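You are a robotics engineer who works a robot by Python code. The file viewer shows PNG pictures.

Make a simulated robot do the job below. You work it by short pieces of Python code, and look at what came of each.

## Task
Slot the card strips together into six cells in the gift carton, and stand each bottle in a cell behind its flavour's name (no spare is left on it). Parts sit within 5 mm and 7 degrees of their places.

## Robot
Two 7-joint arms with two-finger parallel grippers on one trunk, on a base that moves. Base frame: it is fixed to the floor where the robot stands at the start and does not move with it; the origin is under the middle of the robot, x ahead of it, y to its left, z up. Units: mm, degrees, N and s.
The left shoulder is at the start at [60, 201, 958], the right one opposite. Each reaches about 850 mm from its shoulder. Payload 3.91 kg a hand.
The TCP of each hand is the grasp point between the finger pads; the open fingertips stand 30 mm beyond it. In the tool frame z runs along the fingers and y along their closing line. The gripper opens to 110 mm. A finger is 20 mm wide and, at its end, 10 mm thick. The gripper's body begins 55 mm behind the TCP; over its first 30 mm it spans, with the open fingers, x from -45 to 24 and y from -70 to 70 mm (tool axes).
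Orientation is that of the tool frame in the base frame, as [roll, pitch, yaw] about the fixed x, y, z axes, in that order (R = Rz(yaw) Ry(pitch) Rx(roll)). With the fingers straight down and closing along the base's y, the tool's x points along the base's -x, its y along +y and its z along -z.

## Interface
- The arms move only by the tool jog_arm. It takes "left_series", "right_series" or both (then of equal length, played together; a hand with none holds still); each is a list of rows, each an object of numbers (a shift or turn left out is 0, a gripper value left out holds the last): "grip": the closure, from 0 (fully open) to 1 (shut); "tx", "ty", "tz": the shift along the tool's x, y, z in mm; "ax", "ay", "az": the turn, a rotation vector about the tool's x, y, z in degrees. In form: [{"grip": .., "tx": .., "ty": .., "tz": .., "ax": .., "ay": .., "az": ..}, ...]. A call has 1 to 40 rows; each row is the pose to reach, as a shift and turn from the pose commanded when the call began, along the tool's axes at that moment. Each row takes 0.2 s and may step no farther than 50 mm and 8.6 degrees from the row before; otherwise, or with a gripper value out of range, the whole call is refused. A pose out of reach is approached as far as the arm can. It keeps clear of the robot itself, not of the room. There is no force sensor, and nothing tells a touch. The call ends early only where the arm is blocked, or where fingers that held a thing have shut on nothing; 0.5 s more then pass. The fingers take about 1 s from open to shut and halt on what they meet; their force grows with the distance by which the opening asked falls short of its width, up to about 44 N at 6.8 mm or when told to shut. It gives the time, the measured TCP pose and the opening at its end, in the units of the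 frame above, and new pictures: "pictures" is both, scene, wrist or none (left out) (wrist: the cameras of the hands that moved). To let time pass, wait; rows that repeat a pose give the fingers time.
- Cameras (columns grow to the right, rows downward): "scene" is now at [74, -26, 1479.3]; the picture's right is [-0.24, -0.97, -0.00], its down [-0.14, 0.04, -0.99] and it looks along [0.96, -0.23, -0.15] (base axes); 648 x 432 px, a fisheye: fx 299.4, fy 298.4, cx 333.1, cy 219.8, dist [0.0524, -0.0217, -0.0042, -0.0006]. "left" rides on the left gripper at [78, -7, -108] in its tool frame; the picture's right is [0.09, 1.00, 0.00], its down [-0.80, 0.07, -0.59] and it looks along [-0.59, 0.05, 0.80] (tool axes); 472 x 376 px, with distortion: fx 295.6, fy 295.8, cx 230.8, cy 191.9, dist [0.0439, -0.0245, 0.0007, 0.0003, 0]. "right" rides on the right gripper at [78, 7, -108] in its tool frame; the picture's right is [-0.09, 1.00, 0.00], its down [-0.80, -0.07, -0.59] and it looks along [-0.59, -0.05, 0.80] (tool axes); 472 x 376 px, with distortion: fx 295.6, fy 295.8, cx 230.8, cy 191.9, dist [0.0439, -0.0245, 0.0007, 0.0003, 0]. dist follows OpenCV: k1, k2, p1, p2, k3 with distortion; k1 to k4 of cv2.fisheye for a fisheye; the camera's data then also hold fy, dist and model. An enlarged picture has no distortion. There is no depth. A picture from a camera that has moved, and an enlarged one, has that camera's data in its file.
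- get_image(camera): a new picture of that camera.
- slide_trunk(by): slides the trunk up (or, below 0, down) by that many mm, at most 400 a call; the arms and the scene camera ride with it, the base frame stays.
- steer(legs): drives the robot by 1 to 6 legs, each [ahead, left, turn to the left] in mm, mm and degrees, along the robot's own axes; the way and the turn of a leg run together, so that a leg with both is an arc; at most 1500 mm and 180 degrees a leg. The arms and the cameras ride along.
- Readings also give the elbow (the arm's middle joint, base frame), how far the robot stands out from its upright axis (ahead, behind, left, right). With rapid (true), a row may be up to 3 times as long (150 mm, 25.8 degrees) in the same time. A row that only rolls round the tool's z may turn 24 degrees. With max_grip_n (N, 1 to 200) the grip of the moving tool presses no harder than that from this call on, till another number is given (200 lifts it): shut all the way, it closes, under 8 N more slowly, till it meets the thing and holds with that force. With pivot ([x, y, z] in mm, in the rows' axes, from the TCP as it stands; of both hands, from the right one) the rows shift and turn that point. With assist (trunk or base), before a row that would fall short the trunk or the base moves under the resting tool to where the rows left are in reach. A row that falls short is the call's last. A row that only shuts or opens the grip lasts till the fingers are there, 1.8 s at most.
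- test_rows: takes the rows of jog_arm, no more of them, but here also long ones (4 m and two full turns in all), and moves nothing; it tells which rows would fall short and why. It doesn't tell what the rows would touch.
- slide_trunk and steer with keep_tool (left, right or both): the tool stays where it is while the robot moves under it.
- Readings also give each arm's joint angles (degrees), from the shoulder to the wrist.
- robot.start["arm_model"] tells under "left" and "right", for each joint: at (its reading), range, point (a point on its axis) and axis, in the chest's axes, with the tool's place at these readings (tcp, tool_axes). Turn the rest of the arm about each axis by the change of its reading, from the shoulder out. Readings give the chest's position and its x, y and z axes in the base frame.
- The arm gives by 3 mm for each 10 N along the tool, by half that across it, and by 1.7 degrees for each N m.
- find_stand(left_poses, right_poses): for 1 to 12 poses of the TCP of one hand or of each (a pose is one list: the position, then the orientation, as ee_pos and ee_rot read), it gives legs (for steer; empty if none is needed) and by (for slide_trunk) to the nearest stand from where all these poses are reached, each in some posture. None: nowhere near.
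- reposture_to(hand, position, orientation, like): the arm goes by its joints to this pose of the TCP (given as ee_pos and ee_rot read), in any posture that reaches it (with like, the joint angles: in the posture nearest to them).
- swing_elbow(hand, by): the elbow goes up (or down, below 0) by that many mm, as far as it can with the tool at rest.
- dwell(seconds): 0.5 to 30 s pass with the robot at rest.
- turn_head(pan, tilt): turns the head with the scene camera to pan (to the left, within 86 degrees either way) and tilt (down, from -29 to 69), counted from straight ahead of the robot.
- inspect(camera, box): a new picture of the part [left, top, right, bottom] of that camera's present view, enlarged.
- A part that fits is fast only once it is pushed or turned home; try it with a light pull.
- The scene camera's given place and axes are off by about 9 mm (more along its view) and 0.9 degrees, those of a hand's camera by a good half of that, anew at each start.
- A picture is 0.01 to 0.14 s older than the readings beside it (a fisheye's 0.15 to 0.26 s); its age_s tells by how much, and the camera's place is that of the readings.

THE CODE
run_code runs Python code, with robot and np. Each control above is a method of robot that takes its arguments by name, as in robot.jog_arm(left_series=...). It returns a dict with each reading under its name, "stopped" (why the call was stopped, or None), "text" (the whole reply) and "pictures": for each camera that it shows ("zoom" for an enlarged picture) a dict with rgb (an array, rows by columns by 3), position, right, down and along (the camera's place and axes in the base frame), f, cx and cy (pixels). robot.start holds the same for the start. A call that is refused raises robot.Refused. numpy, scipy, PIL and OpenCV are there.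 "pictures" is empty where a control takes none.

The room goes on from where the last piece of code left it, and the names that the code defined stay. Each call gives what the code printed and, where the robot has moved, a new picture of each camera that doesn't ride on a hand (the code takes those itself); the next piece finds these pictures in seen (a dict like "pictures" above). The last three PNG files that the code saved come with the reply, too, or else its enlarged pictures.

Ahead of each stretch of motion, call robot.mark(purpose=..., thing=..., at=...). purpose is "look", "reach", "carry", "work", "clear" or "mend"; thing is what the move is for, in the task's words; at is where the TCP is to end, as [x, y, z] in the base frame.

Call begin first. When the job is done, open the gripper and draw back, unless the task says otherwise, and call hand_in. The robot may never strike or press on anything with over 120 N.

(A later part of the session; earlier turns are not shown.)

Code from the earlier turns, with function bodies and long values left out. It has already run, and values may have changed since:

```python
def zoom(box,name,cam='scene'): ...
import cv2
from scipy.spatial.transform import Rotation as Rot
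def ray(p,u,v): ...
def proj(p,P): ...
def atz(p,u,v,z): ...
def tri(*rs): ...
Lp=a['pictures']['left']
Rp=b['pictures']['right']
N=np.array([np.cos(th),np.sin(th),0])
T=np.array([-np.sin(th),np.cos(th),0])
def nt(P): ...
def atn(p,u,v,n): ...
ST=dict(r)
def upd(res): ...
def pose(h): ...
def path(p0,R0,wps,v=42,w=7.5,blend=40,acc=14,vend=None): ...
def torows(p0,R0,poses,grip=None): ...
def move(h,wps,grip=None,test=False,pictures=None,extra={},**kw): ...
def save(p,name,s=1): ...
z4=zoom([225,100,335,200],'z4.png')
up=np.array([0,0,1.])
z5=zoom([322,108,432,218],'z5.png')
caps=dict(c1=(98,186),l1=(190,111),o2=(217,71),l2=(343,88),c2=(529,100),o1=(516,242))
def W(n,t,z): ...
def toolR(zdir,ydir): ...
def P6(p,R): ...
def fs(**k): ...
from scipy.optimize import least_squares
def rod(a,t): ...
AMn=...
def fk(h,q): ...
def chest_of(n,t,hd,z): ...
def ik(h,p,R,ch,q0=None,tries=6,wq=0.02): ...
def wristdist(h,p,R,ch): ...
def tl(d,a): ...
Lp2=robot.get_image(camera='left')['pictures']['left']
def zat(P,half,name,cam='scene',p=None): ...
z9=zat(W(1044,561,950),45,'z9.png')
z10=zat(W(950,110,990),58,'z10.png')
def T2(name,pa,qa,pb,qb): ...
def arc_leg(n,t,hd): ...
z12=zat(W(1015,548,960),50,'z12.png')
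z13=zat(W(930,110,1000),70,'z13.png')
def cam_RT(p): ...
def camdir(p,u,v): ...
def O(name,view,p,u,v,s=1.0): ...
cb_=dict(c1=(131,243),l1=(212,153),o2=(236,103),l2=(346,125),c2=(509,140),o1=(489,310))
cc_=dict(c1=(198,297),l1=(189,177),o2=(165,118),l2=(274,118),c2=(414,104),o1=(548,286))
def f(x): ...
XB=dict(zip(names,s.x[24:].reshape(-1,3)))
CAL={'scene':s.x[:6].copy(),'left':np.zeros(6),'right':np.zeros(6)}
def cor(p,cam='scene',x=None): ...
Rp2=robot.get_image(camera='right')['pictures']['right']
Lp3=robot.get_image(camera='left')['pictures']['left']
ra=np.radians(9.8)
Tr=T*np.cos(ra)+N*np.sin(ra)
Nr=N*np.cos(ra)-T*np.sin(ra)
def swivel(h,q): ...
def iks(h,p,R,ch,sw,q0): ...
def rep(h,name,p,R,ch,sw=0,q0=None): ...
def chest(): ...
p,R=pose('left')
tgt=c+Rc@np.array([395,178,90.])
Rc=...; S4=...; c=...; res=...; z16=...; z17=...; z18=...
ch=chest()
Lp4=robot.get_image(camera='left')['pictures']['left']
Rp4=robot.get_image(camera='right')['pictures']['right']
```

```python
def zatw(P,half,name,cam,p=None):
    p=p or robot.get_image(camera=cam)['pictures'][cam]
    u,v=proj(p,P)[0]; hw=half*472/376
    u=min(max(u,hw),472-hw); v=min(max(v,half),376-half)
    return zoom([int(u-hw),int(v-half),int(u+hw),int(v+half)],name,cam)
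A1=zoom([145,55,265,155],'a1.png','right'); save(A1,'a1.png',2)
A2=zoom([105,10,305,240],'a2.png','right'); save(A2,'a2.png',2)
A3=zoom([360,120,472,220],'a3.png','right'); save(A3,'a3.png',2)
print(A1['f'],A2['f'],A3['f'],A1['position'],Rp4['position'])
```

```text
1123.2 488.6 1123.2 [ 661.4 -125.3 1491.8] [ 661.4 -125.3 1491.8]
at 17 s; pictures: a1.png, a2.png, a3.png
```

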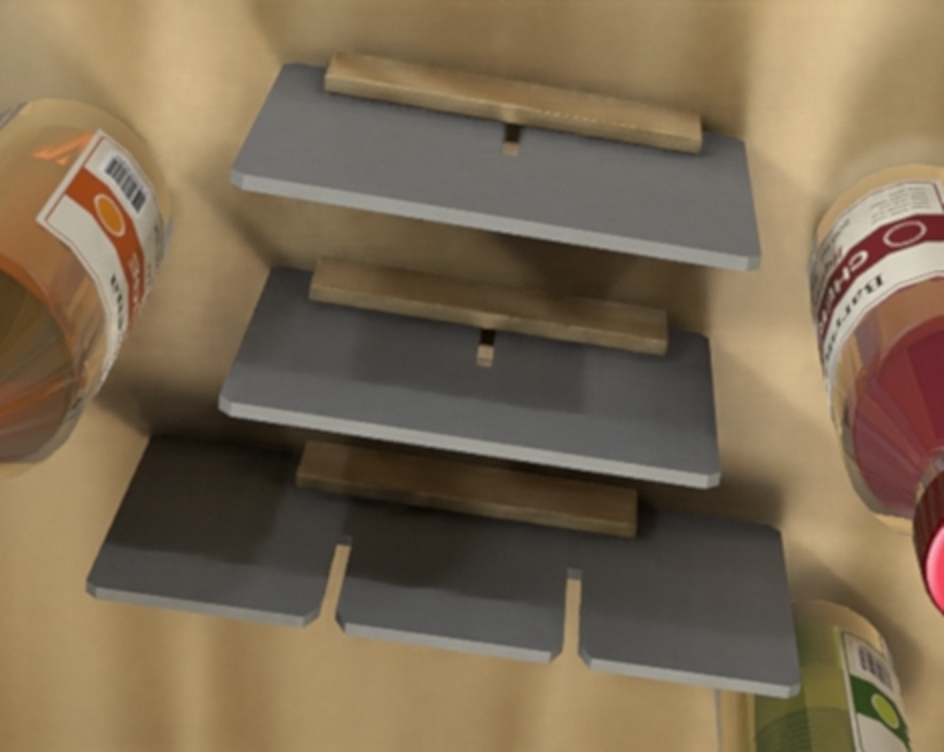

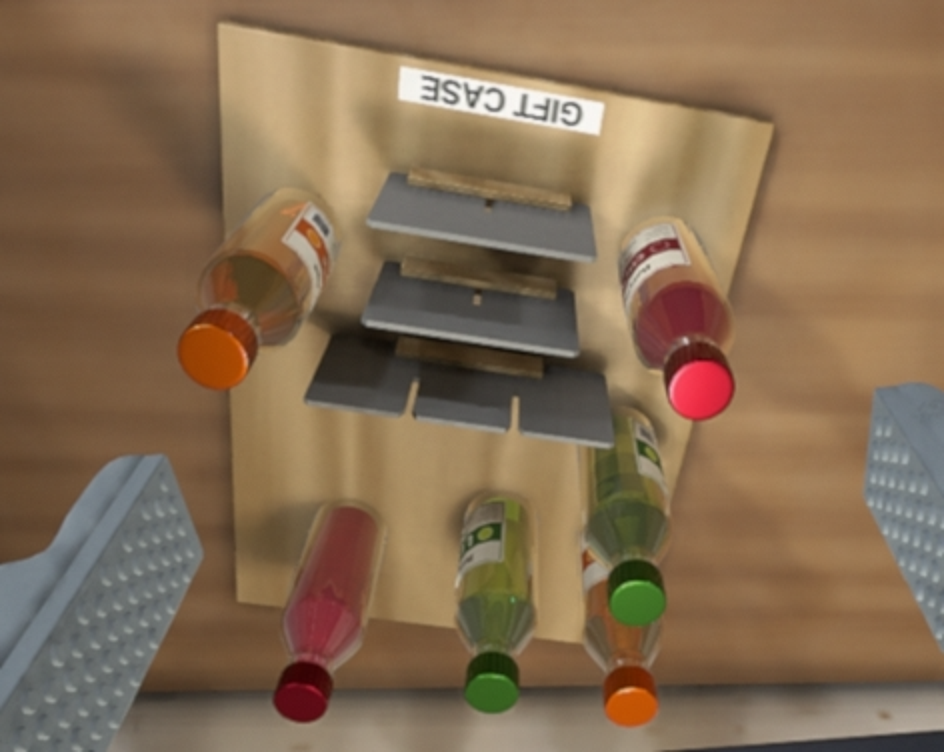

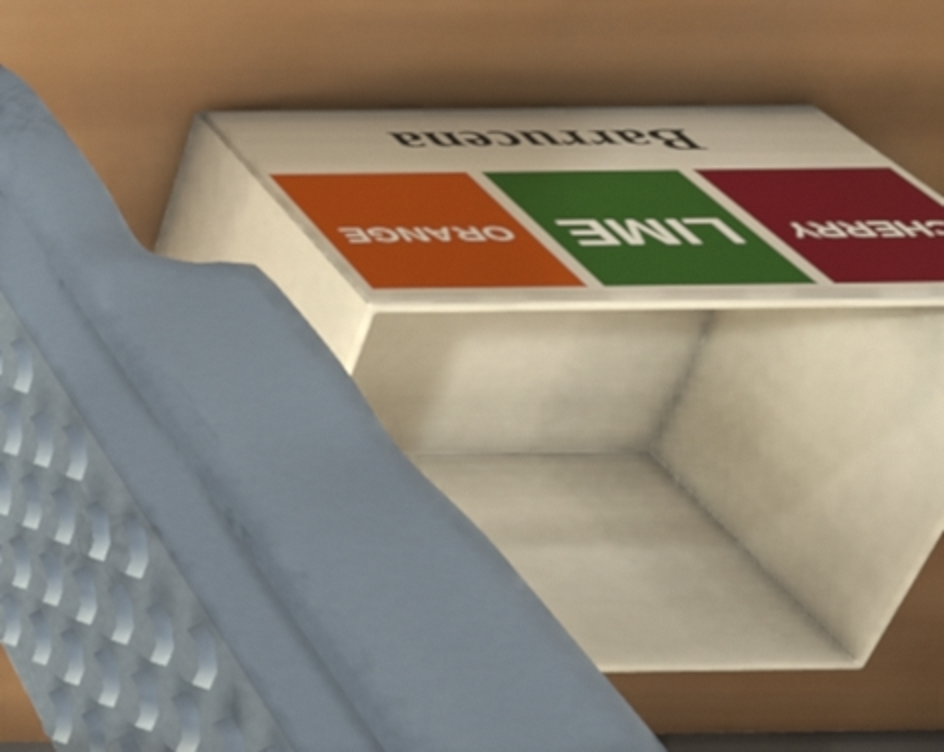

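```python
from scipy.sparse import lil_matrix
PAR={};PRI={}
def par(n,v,s): PAR[n]=np.array(v,float); PRI[n]=(np.array(v,float),np.ones(len(v))*np.array(s,float))
par('cal_scene',np.zeros(6),[.6]*3+[6]*3);PAR['cal_scene']=CAL['scene'].copy()
for h in('left','right'): par('cal_'+h,np.zeros(6),[.35]*3+[3.5]*3)
# strip dims: long L, short L, height, thickness, corner chamfer, slot width, pitch, mouth chamfer w, slot depth
par('sd',[172,113.5,95,3,2.5,3.7,58.5,2.5,48],[3,3,3,.5,1,.6,2,1,3])
par('L',[910,105,1011,-9.8,0],[9,9,5,3,2]);par('s2',[856,114,1011,-9.8,0],[9,9,5,3,2]);par('s1',[807,122,1011,-9.8,0],[9,9,5,3,2])
par('C',[1010,555,1016,0],[9,9,5,3]); par('cd',[179,121,108,2.5],[3,3,3,1])
for k in caps: par(k,nt(XB[k])[:2]-3,9)
par('capz',[1098],5)
RNT=np.c_[N,T,up]
def Rz(a): a=np.radians(a); return np.array([[np.cos(a),-np.sin(a),0],[np.sin(a),np.cos(a),0],[0,0,1]])
def Ry(a): a=np.radians(a); return np.array([[np.cos(a),0,np.sin(a)],[0,1,0],[-np.sin(a),0,np.cos(a)]])
def Rx(a): a=np.radians(a); return np.array([[1,0,0],[0,np.cos(a),-np.sin(a)],[0,np.sin(a),np.cos(a)]])
def SP(name,fn):   # strip point; fn(sd)->(v normal,u along,w up)
    return ((name,'sd'),lambda P: RNT@(P[name][:3]+Rz(P[name][3])@Ry(P[name][4])@np.array(fn(P['sd']))))
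def CP(sn,st,top=1,inner=0,name='C'):
    return ((name,'cd'),lambda P: RNT@(P[name][:3]+Rz(P[name][3])@np.array([sn*(P['cd'][1]/2-inner*P['cd'][3]),st*(P['cd'][0]/2-inner*P['cd'][3]),(top-1)*P['cd'][2]])))
def CL(k,name='C'):  # label corner on the front
    return ((name,'cd',k),lambda P: RNT@(P[name][:3]+Rz(P[name][3])@np.array([-P['cd'][1]/2,P[k][0],P[k][1]])))
def FP(k): return ((k,),lambda P: RNT@P[k])
def CAP(k): return ((k,'capz'),lambda P: RNT@np.r_[P[k],P['capz']])
VW={};OBS=[]
def view(v,cam,p,sp=1.0,sr=0.08):
    VW[v]=(cam,)+cam_RT(p); par('v_'+v,np.zeros(6),np.r_[np.ones(3)*sp,np.ones(3)*sr])
def rv(x): 
    a=np.linalg.norm(x); return np.eye(3) if a<1e-12 else rod(x/a,np.radians(a))
def vpose(v,P=None):
    P=P or PAR; cam,R,t=VW[v]; c=P['cal_'+cam]; d=P['v_'+v]
    return rv(d[3:])@R@rv(c[:3]), t+R@c[3:]+d[:3]
def vpic(v,p):
    R,t=vpose(v); q=dict(p); q.update(right=R[:,0],down=R[:,1],along=R[:,2],position=t); return q
def pt(v,p,G,u,w,sc=1,s=1.0,tag=''):
    u=(u+.5)/sc-.5; w=(w+.5)/sc-.5; d=camdir(p,u,w); sg=np.hypot(s/sc/p['f'],2e-4)
    def r(P):
        R,t=vpose(v,P); c=R.T@(G[1](P)-t); return (c/np.linalg.norm(c)-d)/sg
    OBS.append((set(G[0])|{'v_'+v,'cal_'+VW[v][0]},r,f'{v}:{G[0][-1] if G[0][-1] not in ("sd","cd","capz") else G[0][0]}:{u*sc:.0f},{w*sc:.0f}{tag}'))
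def con(deps,r,tag='con'): OBS.append((set(deps),r,tag))
def solve(free=None,it=6,show=2.5):
    ks=[k for k in PAR if free is None or k in free]; off={};n=0
    for k in ks: off[k]=n; n+=len(PAR[k])
    ob=[o for o in OBS if o[0]&set(ks)]
    for _ in range(it):
        A=np.zeros((n,n));g=np.zeros(n);cost=0
        for k in ks:
            i=np.arange(len(PAR[k]))+off[k]; A[i,i]+=1/PRI[k][1]**2; g[i]+=(PAR[k]-PRI[k][0])/PRI[k][1]**2
        for deps,r,_t in ob:
            r0=np.atleast_1d(r(PAR)); idx=[];J=[]
            for k in deps:
                if k in off:
                    for j in range(len(PAR[k])):
                        PAR[k][j]+=1e-3; J.append((np.atleast_1d(r(PAR))-r0)/1e-3); PAR[k][j]-=1e-3; idx.append(off[k]+j)
            J=np.array(J).T; w=1/np.sqrt(1+(r0/2)**2); A[np.ix_(idx,idx)]+=J.T@(J*w[:,None]); g[idx]+=J.T@(r0*w); cost+=r0@r0
        dx=-np.linalg.solve(A,g)
        for k in ks: PAR[k]=PAR[k]+dx[off[k]:off[k]+len(PAR[k])]
        if abs(dx).max()<.01: break
    Cv=np.sqrt(np.diag(np.linalg.inv(A))); global SD; SD={k:Cv[off[k]:off[k]+len(PAR[k])] for k in ks}
    print('cost %.1f for %d obs'%(cost,len(ob)),[(t,round(float(abs(np.atleast_1d(r(PAR))).max()),1)) for _,r,t in ob if abs(np.atleast_1d(r(PAR))).max()>show])
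def pp(*ks):
    for k in ks: print(k,np.round(PAR[k],2).tolist(),'+-',np.round(SD.get(k,np.zeros(1)),2).tolist())
view('h0','scene',z4,[4,4,1],[.08,.08,.3]);view('h1','scene',z9,[4,4,1],[.08,.08,.3]);view('h2','scene',z12,[4,4,1],[.08,.08,.3]);view('h3','scene',z16);view('r3','right',A1)
con(['v_h0','v_h1'],lambda P:(P['v_h0']-P['v_h1'])/[1.4,1.4,9,9,9,.12])
cp=dict(FL=CP(-1,1),FR=CP(-1,-1),BR=CP(1,-1),BL=CP(1,1),bFL=CP(-1,1,0),bFR=CP(-1,-1,0))
for n,*qs in [('FL',(89,265),(149,302),(134,339),(138,356)),('FR',(338,290),(431,342),(511,308),(564,339)),('BR',(410,223),(510,242),(513,153),(556,143)),('BL',(179,202),(246,209),(173,180),(179,157)),('bFL',(123,414),(184,455),(184,489),(179,511)),('bFR',(356,443),(452,497),(532,458),(568,493))]:
    for v_,p_,q in zip(('h0','h1','h2','h3'),(z4,z9,z12,z16),qs): pt(v_,p_,cp[n],*q,s=1.5 if n[0]=='b' else 1)
pt('r3',A3,cp['BL'],863,667,2,2);pt('r3',A3,cp['bFL'],812,105,2,3);pt('r3',A3,cp['bFR'],203,111,2,3);pt('r3',A3,CP(-1,-1,1,1),377,311,2,2)
cd_=dict(c1=(208,301),l1=(188,180),o2=(162,119),l2=(259,125),c2=(382,116),o1=(532,310)); ce_=dict(c1=(699,390),l1=(637,602),o2=(631,705),l2=(492,692),c2=(301,702),o1=(214,357))
for n in caps:
    for v_,p_,q in zip(('h0','h1','h2','h3'),(z5,z10,z13,z17),(caps,cb_,cc_,cd_)): pt(v_,p_,CAP(n),*q[n])
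    pt('r3',A2,CAP(n),*ce_[n],2,1.5)
for k,q3,q2,qr in [('trNL',(108,547),(111,592),(773,123)),('trNR',(546,596),(585,610),(219,22)),('g1',(239,532),(257,569),(600,135)),('g2',(396,550),(427,575),(399,98)),('g3',(402,573),(431,597),(400,67)),('g4',(241,554),(258,590),(604,103))]:
    par(k,nt(atz(cor(z17),*q3,917)),20); pt('h3',z17,FP(k),*q3);pt('h2',z13,FP(k),*q2);pt('r3',A2,FP(k),*qr,2,1.5)
con(['trNL','trNR','g1','g2','g3','g4'],lambda P:np.diff([P[k][2] for k in['trNL','g1','g2','g3','g4','trNR']])/.3)
def TE(name,side,i): return SP(name,lambda d:(0,side*(d[i]/2-d[4]),0))   # end of the top face
def TS(name,side,k): return SP(name,lambda d:(0,side*d[6]/2+k*(d[5]/2+d[7]),0))
for G,qh,qr in [(TE('s1',1,1),(236,355),(752,263)),(TE('s1',-1,1),(537,385),(243,184)),(TE('s2',1,1),(213,246),(710,480)),(TE('s2',-1,1),(497,272),(231,410)),(TE('L',-1,0),(533,178),(96,593)),(TE('L',1,0),None,(789,692)),(TS('L',1,1),(238,152),(591,665)),(TS('L',1,-1),(263,155),(551,659)),(TS('L',-1,1),(383,165),(345,628)),(TS('L',-1,-1),(409,168),(305,622))]:
    if qh: pt('h3',z18,G,*qh,s=1.5)
    pt('r3',A1,G,*qr,2,2)
pt('h3',z18,SP('s1',lambda d:(-d[3]/2,d[1]/2,-d[2]+d[4])),176,486,s=3); pt('h3',z18,SP('s2',lambda d:(-d[3]/2,d[1]/2,-d[2]+d[4])),157,378,s=3); pt('h3',z18,SP('s1',lambda d:(-d[3]/2,-d[1]/2+d[4],-d[2])),460,521,s=3)
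pt('r3',A1,SP('s1',lambda d:(-d[3]/2,d[1]/2,-d[2]+d[4])),745,141,2,4);pt('r3',A1,SP('s1',lambda d:(-d[3]/2,-d[1]/2,-d[2]+d[4])),284,66,2,4);pt('r3',A1,SP('s2',lambda d:(-d[3]/2,d[1]/2,-d[2]+d[4])),708,336,2,4);pt('r3',A1,SP('s2',lambda d:(-d[3]/2,-d[1]/2,-d[2]+d[4])),272,270,2,4);pt('r3',A1,SP('L',lambda d:(-d[3]/2,d[0]/2,-d[2]+d[4])),780,529,2,4);pt('r3',A1,SP('L',lambda d:(-d[3]/2,-d[0]/2,-d[2]+d[4])),152,437,2,4)
con(['L','s1','s2'],lambda P:np.diff([P[k][2] for k in('L','s1','s2')])/.2)
solve(); pp('cal_scene','cal_right','sd','L','s1','s2','C','cd','capz',*caps,'g1','v_h3','v_r3','v_h2','v_h0')
```

```text
cost 43.4 for 107 obs []
cal_scene [0.01, -0.84, 0.22, 2.89, 5.15, 2.12] +- [0.11, 0.2, 0.17, 3.07, 2.53, 3.13]
cal_right [-0.26, 0.19, 0.42, 2.47, 4.24, -0.44] +- [0.19, 0.18, 0.21, 2.24, 2.3, 2.33]
sd [170.38, 113.03, 93.68, 2.98, 2.48, 3.78, 58.64, 2.96, 48.0] +- [1.07, 0.84, 1.63, 0.5, 0.39, 0.58, 0.47, 0.34, 3.0]
L [904.75, 105.35, 1011.23, -9.58, -0.12] +- [2.21, 2.1, 1.96, 0.32, 0.71]
s1 [806.64, 122.18, 1011.26, -9.23, -0.27] +- [2.12, 2.06, 1.96, 0.36, 0.58]
s2 [855.57, 113.65, 1011.27, -9.2, -0.34] +- [2.16, 2.08, 1.97, 0.38, 0.65]
C [1006.62, 553.39, 1015.49, 0.15] +- [2.82, 2.7, 2.09, 0.25]
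cd [177.55, 120.47, 106.94, 2.74] +- [0.76, 0.66, 0.64, 0.57]
capz [1096.48] +- [1.91]
c1 [845.25, 220.22] +- [2.1, 2.08]
l1 [962.78, 197.91] +- [2.23, 2.15]
o2 [1034.89, 197.71] +- [2.38, 2.25]
l2 [1023.73, 120.65] +- [2.36, 2.22]
c2 [1029.46, 14.99] +- [2.46, 2.28]
o1 [828.26, 9.49] +- [2.16, 2.12]
g1 [778.44, 181.36, 914.67] +- [2.3, 2.14, 2.29]
v_h3 [0.35, -0.02, 0.14, -0.05, 0.01, 0.04] +- [0.94, 0.95, 0.81, 0.07, 0.07, 0.07]
v_r3 [0.32, 0.08, 0.24, 0.01, -0.02, -0.01] +- [0.98, 0.98, 0.98, 0.08, 0.08, 0.08]
v_h2 [-2.05, -0.38, 0.12, 0.01, 0.01, -0.19] +- [1.5, 1.74, 0.79, 0.07, 0.06, 0.11]
v_h0 [-2.39, -0.69, -0.1, 0.01, -0.0, -0.12] +- [2.01, 2.12, 0.86, 0.06, 0.06, 0.11]
at 17 s; pictures: none, as the robot has not moved
```

```python
def E(e): return Rot.from_euler('xyz',e,degrees=True)
MR={}
for h,lst in dict(right=[(Rp,[180,-.1,179.8]),(Rp2,[179.9,-.1,157.5]),(Rp4,[179.9,0,161.4])],left=[(Lp,[179.9,-.1,180]),(Lp2,[180,-.1,179.9]),(Lp3,[179.9,-.1,157.6]),(Lp4,[180,0,161.5])]).items():
    rs=Rot.concatenate([E(e).inv()*Rot.from_matrix(cam_RT(p_)[0]) for p_,e in lst]); MR[h]=rs.mean(); print(h,np.round(rs.as_euler('xyz',degrees=True),2).tolist())
MT=dict(left=np.array([78,-7,-108.]),right=np.array([78,7,-108.]))
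def tool_from_pic(h,p):
    R,t=cam_RT(p); Rt=Rot.from_matrix(R)*MR[h].inv(); return t-Rt.apply(MT[h]),Rt
CMD={};LOG=[]
for h,p_ in (('right',Rp4),('left',Lp4)):
    a1,a2=pose(h),tool_from_pic(h,p_); CMD[h]=((a1[0]+a2[0])/2,Rot.concatenate([a1[1],a2[1]]).mean()); print(h,a1[0]-a2[0])
def G(w): return float(np.clip(1-w/110,0,1))
def go(test=False,extra={},**hands):
    """hands: right=dict(wps=..,grip=..,kw..)"""
    ser={}
    for h,d in hands.items():
        d=dict(d); wps=d.pop('wps'); g=d.pop('grip',None); delay=d.pop('delay',0); gat=d.pop('grip_at',0); tail=d.pop('tail',[])
        ps=[CMD[h]]*delay+(path(*CMD[h],wps,**d) if wps else [])
        rows=torows(*CMD[h],ps)
        if g is not None:
            for r_ in rows[gat:]: r_['grip']=g
        for g2 in tail: ps.append(ps[-1] if ps else CMD[h]); rows.append(dict(rows[-1] if rows else {},grip=g2))
        ser[h]=[rows,ps]
    n=max(len(v[0]) for v in ser.values())
    for v in ser.values():
        while len(v[0])<n: v[0].append(dict(v[0][-1]))
    args={h+'_series':v[0] for h,v in ser.items()}
    if test: print(n,'rows:',robot.test_rows(**args)['text']); return
    res=upd(robot.jog_arm(**args,**extra))
    print(n,'rows; stopped:',res['stopped'],'t',res['time'],'chest',res['chest position'])
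    if res['stopped'] or 'short' in res['text']: print(res['text'])
    for h,v in ser.items():
        p,R=pose(h); CMD[h]=(p,R) if res['stopped'] else v[1][-1]
        LOG.append((h,v[1][-1],(p,R)))
        print(' ',h,nt(p),'err',nt(p-v[1][-1][0]),'rot',np.round(nt((R*v[1][-1][1].inv()).as_rotvec(degrees=True)),2).tolist(),'w',res[h+'_width'],'q',np.round(res[h+'_joint angles']).astype(int).tolist(),'elbow',nt(np.array(res[h+'_elbow'])).round(0))
    return res
def wview(v,h):
    p_=robot.get_image(camera=h)['pictures'][h]; a1,a2=pose(h),tool_from_pic(h,p_)
    pos=(a1[0]+a2[0])/2; R=Rot.concatenate([a1[1],a2[1]]).mean(weights=[1,2])
    VW[v]=(h,(R*MR[h]).as_matrix(),pos+R.apply(MT[h])); par('v_'+v,np.zeros(6),[.8]*3+[.07]*3); VC[v]=CMD[h]
    print(v,'cam-based err',nt(a2[0]-CMD[h][0])); return p_
VC={}
def vtool(v,P=None):
    P=P or PAR; h,R,t=VW[v]; d=P['v_'+v]; Rt=rv(d[3:])@R@MR[h].as_matrix().T; return t+d[:3]-Rt@MT[h],Rt
def dirs(yaw): M=RNT@Rz(yaw); return M[:,0],M[:,1]
Nr,Tr=dirs(-9.4)
RL=toolR(tl(Tr,22),Nr); gL=W(*PAR['L'][:2],1011)-5*Tr
pre=gL+up*75
wp=[(pre+up*70,RL),(pre,RL,25)]
go(test=True,right=dict(wps=wp,grip=G(30)))
robot.mark(purpose="reach",thing="long card strip",at=gL.tolist())
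res=go(right=dict(wps=wp,grip=G(30)))
B0=wview('r4','right'); save(B0,'b0.png',2)
zb=zat(pre,90,'zb.png')
```

```text
right [[-36.45, 0.15, 94.89], [-36.43, -0.09, 94.89], [-36.5, -0.0, 95.08]]
left [[-36.4, -0.01, 85.01], [-36.53, -0.07, 84.92], [-36.47, -0.04, 84.82], [-36.36, -0.04, 84.91]]
right [ 0.2  2.2 -0.5]
left [-1.1  1.2 -0.5]
20 rows: every row is in reach
20 rows; stopped: None t 22.6 chest [529.0, 279.7, 1140.8]
  right [ 901.   100.7 1086.2] err [-2.9  0.3  0.2] rot [-0.1, 0.02, -0.0] w 30.0 q [32, 30, 6, 73, 0, 73, 77] elbow [ 605.  105. 1386.]
r4 cam-based err [-2.2  0.3  1.6]
at 23 s; pictures: scene, b0.png, zb.png
```

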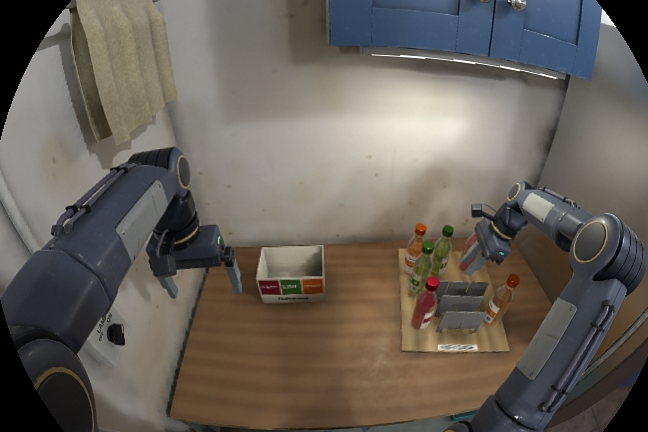

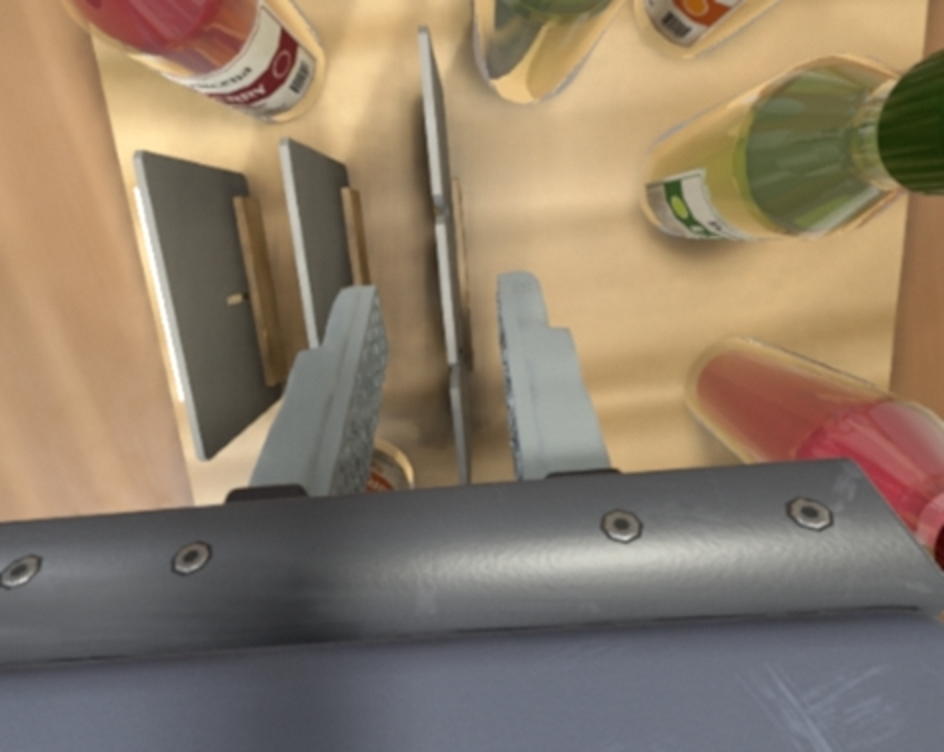

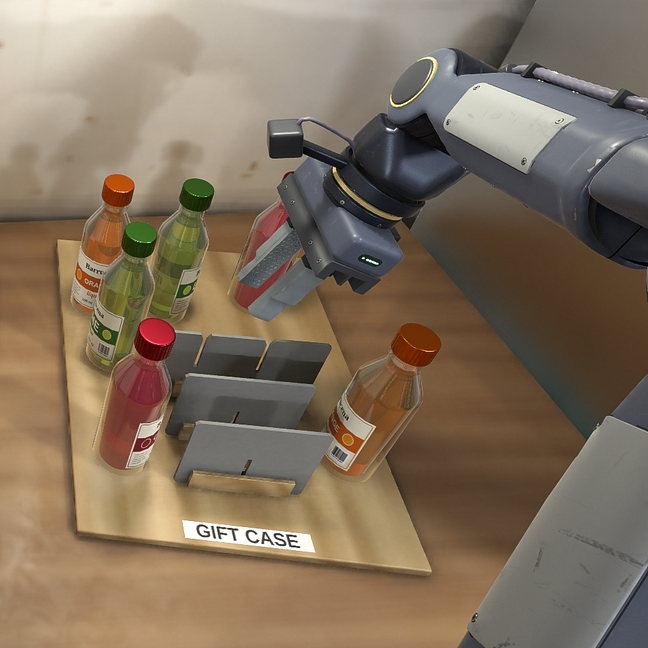

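```python
def hview(v):
    p_=robot.get_image(camera='scene')['pictures']['scene']; view(v,'scene',p_); return p_
H4=hview('h4'); print(ST['head pan, tilt'],H4['position'],np.round(H4['along'],4).tolist(),z16['position'],np.round(z16['along'],4).tolist())
B1=zoom([160,110,300,200],'b1.png','right'); save(B1,'b1.png',2)
B2=zoom([55,5,245,240],'b2.png','right'); save(B2,'b2.png',2)
zb2=zat(W(880,105,1030),54,'zb2.png',p=H4)
```

```text
[-8.1, 37.9] [ 587.7  244.9 1608.3] [0.7045, -0.3522, -0.6161] [ 588.1  245.9 1609. ] [0.7044, -0.3525, -0.6161]
at 23 s; pictures: b1.png, b2.png, zb2.png
```

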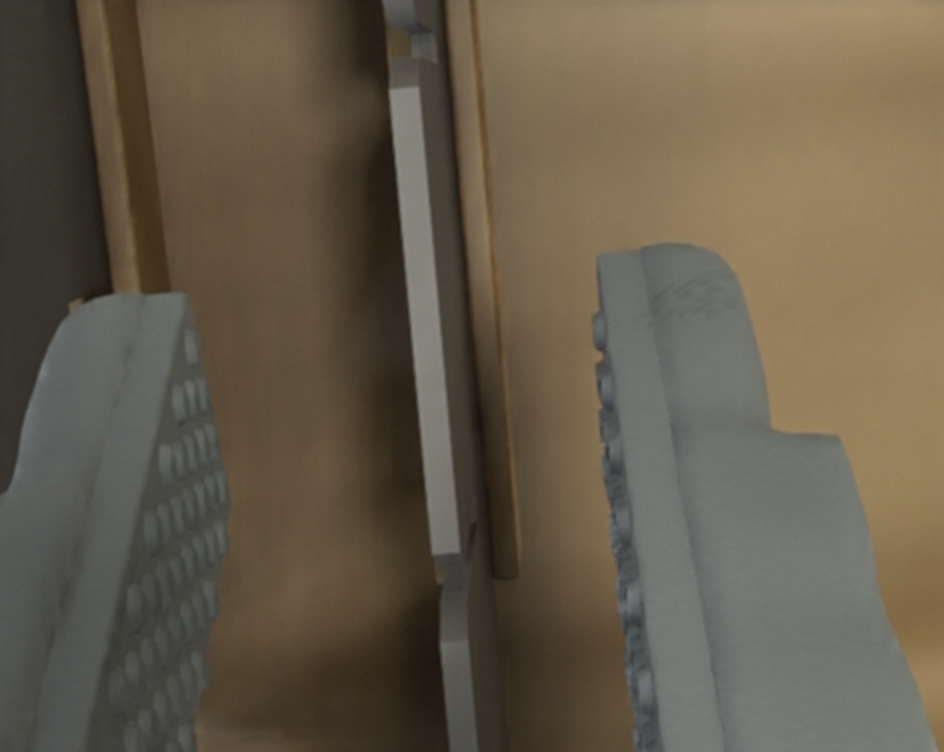

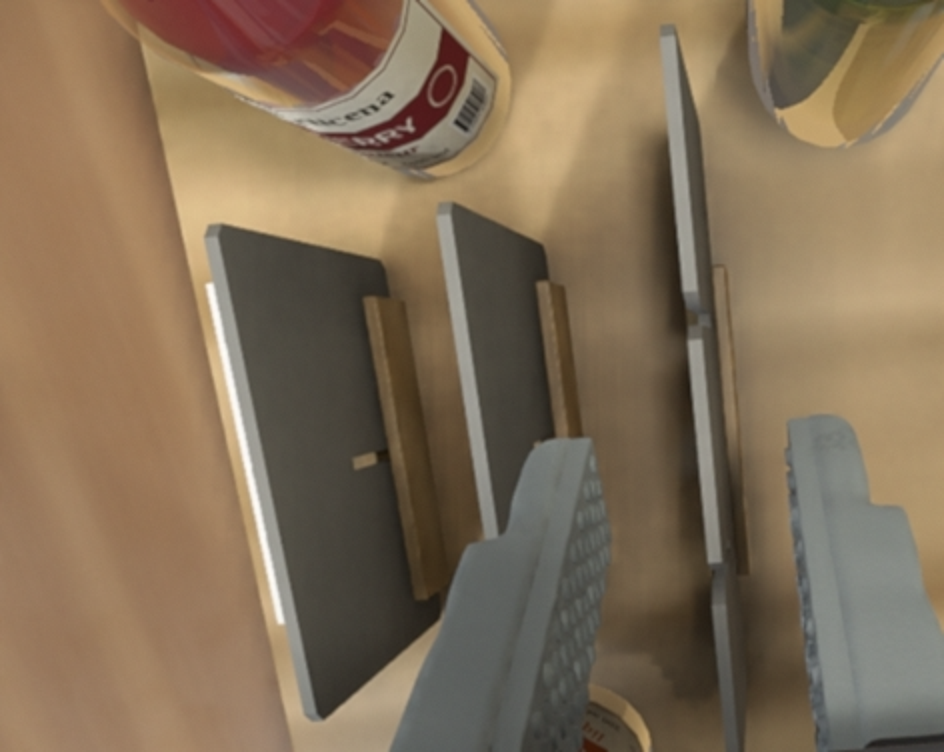

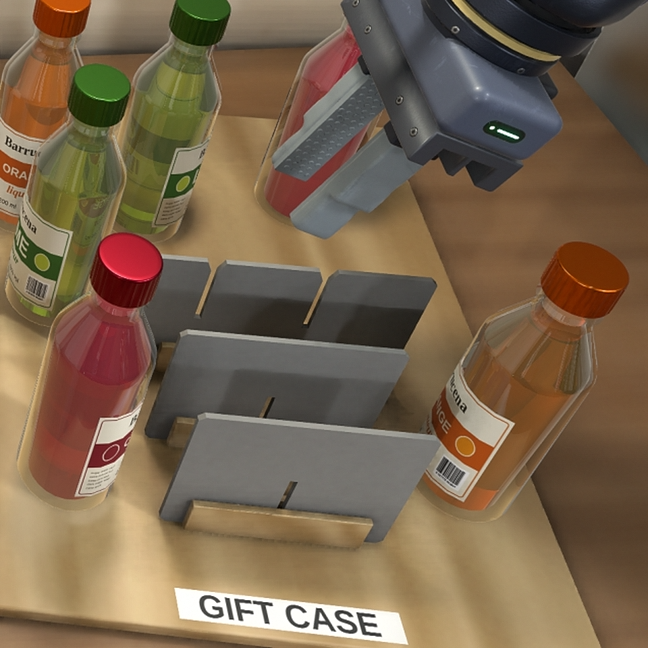

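```python
def shift(a,b,box):
    l,t,r_,b_=box; f=lambda p:cv2.cvtColor(p['rgb'],cv2.COLOR_RGB2GRAY)[t:b_,l:r_].astype(np.float32)
    return np.round(cv2.phaseCorrelate(f(a),f(b),cv2.createHanningWindow((r_-l,b_-t),cv2.CV_32F))[0],2).tolist()
print(shift(S4,H4,(245,230,345,320)),shift(S4,H4,(390,300,520,370)),shift(S4,H4,(310,10,480,80)))
Lp5=robot.get_image(camera='left')['pictures']['left']; print(shift(Lp4,Lp5,(135,140,220,220)))
for v_ in('v_h3','v_r3'): PRI[v_]=(np.zeros(6),np.array([4,4,1,.1,.1,.4]))
par('ft',[7,0.3,30],[2,.5,.7])
def FT(v,w,sy,sx=1):
    def fn(P):
        t,R=vtool(v,P); return t+R@np.array([sx*P['ft'][0],sy*(w/2+P['ft'][1]),P['ft'][2]])
    return (('v_'+v,'ft'),fn)
pt('r4',B1,FT('r4',30,1),597,254,2,2);pt('r4',B1,FT('r4',30,-1),188,293,2,2)
pt('r3',A2,FT('r3',109.8,1),875,388,2,2);pt('r3',A2,FT('r3',109.8,-1),165,454,2,2);pt('r3',A2,FT('r3',109.8,-1,-1),203,551,2,4);pt('r3',A2,FT('r3',109.8,1,-1),864,490,2,4)
pt('h4',zb2,FT('r4',30,1),277,167,1,2);pt('h4',zb2,FT('r4',30,-1),290,214,1,2);pt('h4',zb2,FT('r4',30,1,-1),307,178,1,3)
for G_,qh,qr in [(TE('s1',1,1),(204,414),(213,236)),(TE('s1',-1,1),(433,437),(314,717)),(TE('s2',1,1),(187,331),(445,214)),(TE('s2',-1,1),(404,351),None),(TE('L',-1,0),(432,279),None),(TE('L',1,0),None,(668,35)),(TS('L',1,1),(206,260),(691,293)),(TS('L',1,-1),(226,262),(696,339)),(TS('L',-1,1),(318,269),(714,563)),(TS('L',-1,-1),(338,271),(719,604))]:
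    if qh: pt('h4',zb2,G_,*qh,s=1.5)
    if qr: pt('r4',B2,G_,*qr,2,1.5)
def TSv(side,k,sv): return SP('L',lambda d:(sv*d[3]/2,side*d[6]/2+k*(d[5]/2+d[7]),0))
for G_,q in [(TSv(1,-1,-1),(390,90)),(TSv(1,-1,1),(419,87)),(TSv(-1,1,-1),(432,556)),(TSv(-1,1,1),(460,553)),(TSv(-1,-1,-1),(440,644)),(TSv(-1,-1,1),(468,641))]: pt('r4',B1,G_,*q,2,2)
pt('r4',B2,SP('s1',lambda d:(d[3]/2,d[1]/2,-d[2]+d[4])),379,261,2,2)
pt('r4',B2,SP('s1',lambda d:(d[3]/2,d[5]/2,-d[2]+d[8])),353,458,2,1.5);pt('r4',B2,SP('s1',lambda d:(d[3]/2,-d[5]/2,-d[2]+d[8])),355,471,2,1.5)
pt('h4',zb2,SP('s1',lambda d:(-d[3]/2,d[1]/2,-d[2]+d[4])),160,513,s=2);pt('h4',zb2,SP('s1',lambda d:(-d[3]/2,-d[1]/2+d[4],-d[2])),376,543,s=2)
for k,q in dict(g1=(175,588),g2=(401,613),g3=(409,645),g4=(178,618)).items(): pt('h4',zb2,FP(k),*q)
for k,q in dict(c1=(129,257),l1=(102,82),o1=(592,266)).items(): pt('h4',zb2,CAP(k),*q)
solve(); pp('cal_scene','cal_right','sd','L','s1','s2','C','cd','capz','ft','g1','v_h3','v_r3','v_h4','v_r4')
t_,R_=vtool('r4'); print(nt(t_),nt(t_-CMD['right'][0])); print('strip in tool',[R_.T@(TE('L',s_,0)[1](PAR)-t_) for s_ in(1,-1)])
zc=zat(W(1007,553,970),48,'zc.png',p=H4); zd=zat(W(930,112,1030),76,'zd.png',p=H4)
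```

```text
[-1.15, -1.23] [-1.04, -1.31] [15.8, 0.5]
[1.73, 1.65]
cost 70.3 for 151 obs []
cal_scene [-0.09, -0.6, 0.45, -1.8, 8.94, 0.4] +- [0.1, 0.17, 0.14, 2.48, 1.98, 2.45]
cal_right [0.02, 0.14, 0.66, 4.85, 0.99, -0.65] +- [0.16, 0.16, 0.14, 0.44, 0.64, 0.91]
sd [170.67, 113.16, 93.03, 3.01, 2.47, 3.67, 58.66, 3.07, 47.3] +- [0.88, 0.69, 0.98, 0.17, 0.33, 0.43, 0.28, 0.23, 1.31]
L [901.92, 109.67, 1006.97, -9.86, 0.27] +- [0.8, 0.85, 1.19, 0.19, 0.61]
s1 [804.2, 126.76, 1006.92, -9.56, 0.29] +- [0.88, 0.91, 1.18, 0.26, 0.32]
s2 [853.11, 118.04, 1006.91, -9.59, 0.2] +- [0.85, 0.89, 1.19, 0.31, 0.54]
C [1005.76, 558.07, 1011.33, -0.09] +- [1.78, 1.61, 1.47, 0.21]
cd [177.94, 120.56, 107.24, 2.9] +- [0.65, 0.61, 0.6, 0.57]
capz [1092.28] +- [1.2]
ft [9.11, 0.7, 29.39] +- [0.28, 0.15, 0.66]
g1 [775.25, 186.41, 911.46] +- [1.09, 1.07, 1.67]
v_h3 [3.13, 0.26, 0.06, -0.06, 0.04, 0.17] +- [1.67, 1.68, 0.79, 0.08, 0.08, 0.12]
v_r3 [3.31, 1.15, -0.08, 0.01, -0.01, -0.03] +- [1.51, 1.34, 0.86, 0.09, 0.09, 0.15]
v_h4 [-0.31, -0.11, -0.01, -0.01, 0.03, -0.0] +- [0.93, 0.93, 0.85, 0.07, 0.07, 0.07]
v_r4 [0.17, -0.58, 0.81, -0.01, -0.01, 0.01] +- [0.75, 0.75, 0.7, 0.07, 0.07, 0.07]
[ 901.8  100.3 1087.7] [-2.2 -0.2  1.7]
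strip in tool [array([ 55.3,  -0.6, 109.3]), array([-98.4,  -1.9,  47.4])]
at 23 s; pictures: zc.png, zd.png
```

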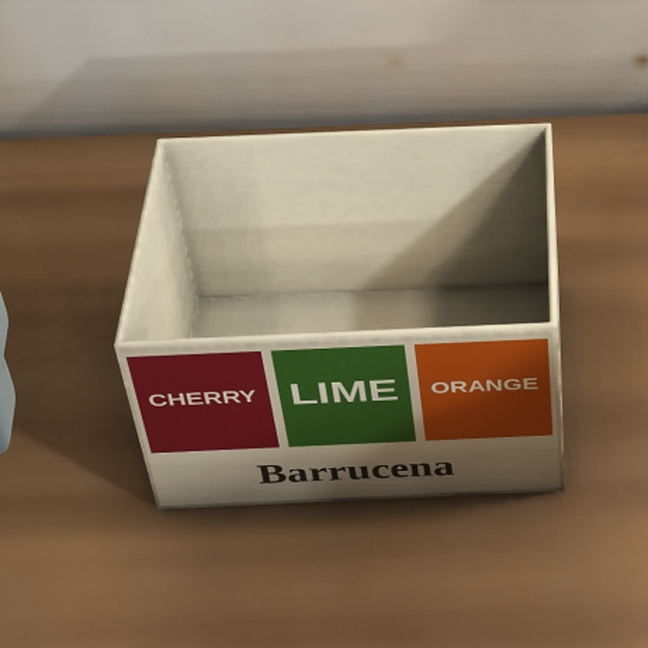

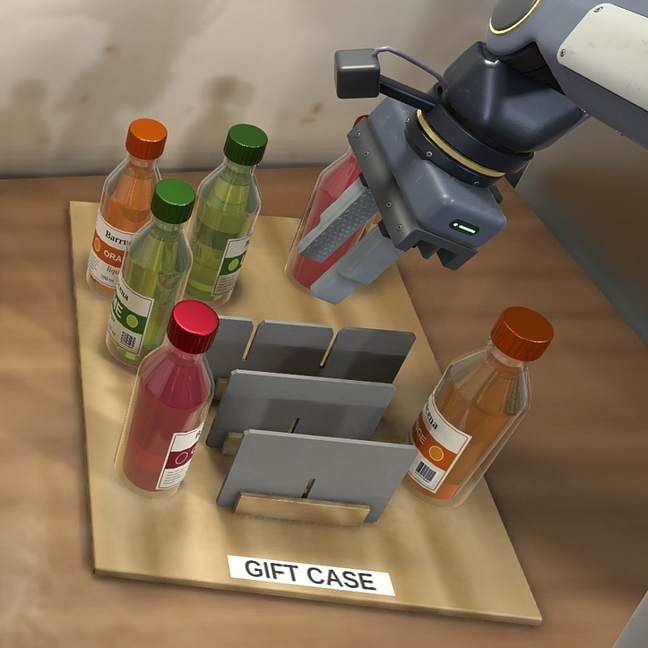

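```python
for n,q in dict(FL=(114,345),FR=(559,326),BR=(550,123),BL=(158,140),bFL=(158,508),bFR=(564,488)).items(): pt('h4',zc,cp[n],*q,s=1.5 if n[0]=='b' else 1)
pt('h4',zc,CP(1,-1,1,1),545,127);pt('h4',zc,CP(-1,-1,1,1),551,322)
LB=dict(la=((126,357),(149,367),(145,348),None),lb=((261,351),(279,362),(261,338),(833,282)),lc=((278,447),(295,454),(283,428),(694,170)),ld=((153,453),(173,459),(174,438),(891,168)),le=((414,345),(425,356),(391,326),(586,287)),lf=((548,338),(554,351),(504,317),(372,289)),lg=((552,434),(557,442),(517,407),(271,175)),lh=((425,440),(436,448),(410,416),(470,173)))
for k,(q4,q3,q2,qr) in LB.items():
    par(k,nt(atn(vpic('h4',zc),*q4,945.5))[1:]-PAR['C'][1:3],9)
    pt('h4',zc,CL(k),*q4);pt('h3',z16,CL(k),*q3);pt('h2',z12,CL(k),*q2)
    if qr: pt('r3',A3,CL(k),*qr,2,2)
for k,q in dict(c1=(195,317),l1=(175,193),o2=(149,131),l2=(249,137),o1=(528,325)).items(): pt('h4',zd,CAP(k),*q)
pt('h4',zd,FP('trNL'),93,568);pt('h4',zd,FP('trNR'),541,617)
solve(); pp('cal_scene','cal_right','sd','L','C','cd','capz')
t_,R_=vtool('r4'); print(nt(t_-CMD['right'][0]))
CMD['right']=(t_,CMD['right'][1])
Nr,Tr=dirs(PAR['L'][3]); RL=toolR(tl(Tr,22),Nr); gL=RNT@PAR['L'][:3]-4*Tr-2*up-0.15*Nr
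res=go(right=dict(wps=[(gL,RL,25)],acc=9))
B3=wview('r5','right'); save(B3,'b0.png',2)
H5=hview('h5'); zb3=zat(W(880,95,1030),54,'zb3.png',p=H5)
```

```text
cost 99.4 for 197 obs []
cal_scene [-0.08, -0.58, 0.46, -2.44, 8.77, 0.08] +- [0.1, 0.16, 0.13, 2.38, 1.87, 2.35]
cal_right [-0.02, 0.13, 0.65, 4.88, 0.84, -0.65] +- [0.15, 0.16, 0.14, 0.43, 0.63, 0.9]
sd [170.68, 113.18, 93.06, 3.01, 2.46, 3.67, 58.68, 3.07, 47.37] +- [0.88, 0.69, 0.98, 0.17, 0.33, 0.43, 0.27, 0.23, 1.31]
L [901.94, 109.63, 1006.98, -9.85, 0.21] +- [0.8, 0.85, 1.18, 0.19, 0.61]
C [1005.69, 558.15, 1011.83, -0.06] +- [1.72, 1.58, 1.39, 0.19]
cd [178.08, 120.48, 107.36, 2.45] +- [0.63, 0.54, 0.55, 0.27]
capz [1092.67] +- [1.17]
[-2.1 -0.2  1.7]
6 rows; stopped: None t 24.4 chest [529.1, 279.6, 1140.8]
  right [ 900.4  108.3 1002.1] err [-0.7  2.5 -2.9] rot [0.13, 0.17, 0.13] w 30.0 q [34, 36, 5, 79, 1, 62, 74] elbow [ 633.   93. 1362.]
r5 cam-based err [-3.1  0.1 -1.3]
at 24 s; pictures: scene, b0.png, zb3.png
```

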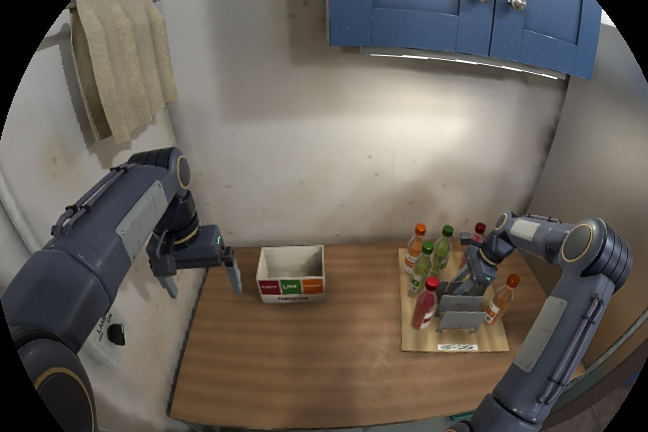

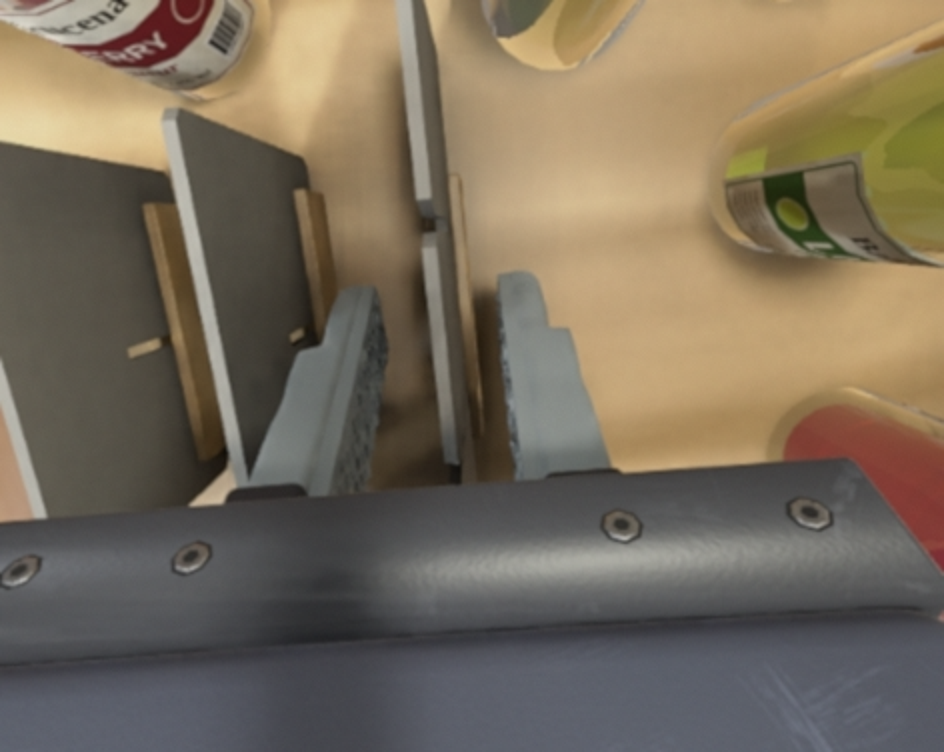

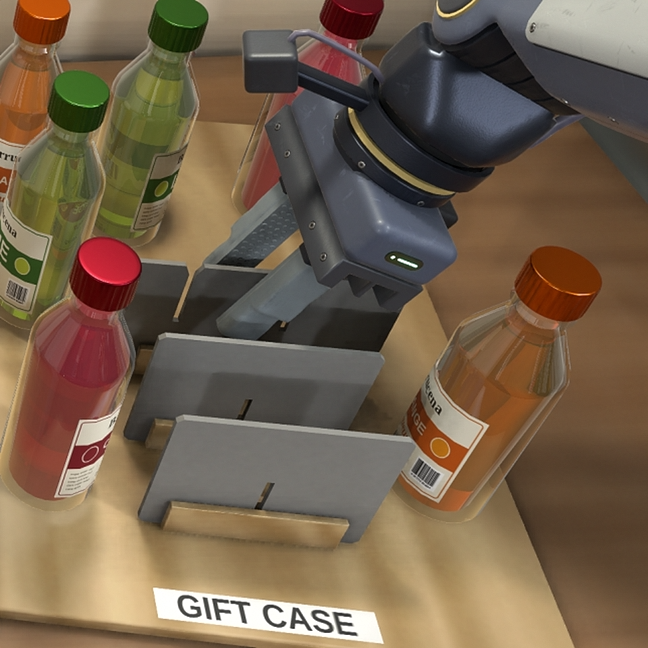

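```python
B4=zoom([55,5,260,245],'b4.png','right'); save(B4,'b4.png',2)
res=upd(robot.jog_arm(right_series=[dict(grip=1.0)])); print(res['stopped'],res['right_width'],nt(pose('right')[0]-CMD['right'][0]))
B5=wview('r6','right')
B6=zoom([55,5,260,245],'b6.png','right'); save(B6,'b6.png',2)
B7=zoom([170,85,270,245],'b7.png','right'); save(B7,'b7.png',2)
```

```text
None 1.9 [-1.2  1.1 -2.2]
r6 cam-based err [ 0.3  0.8 -0.7]
at 25 s; pictures: scene, b4.png, b6.png, b7.png
```

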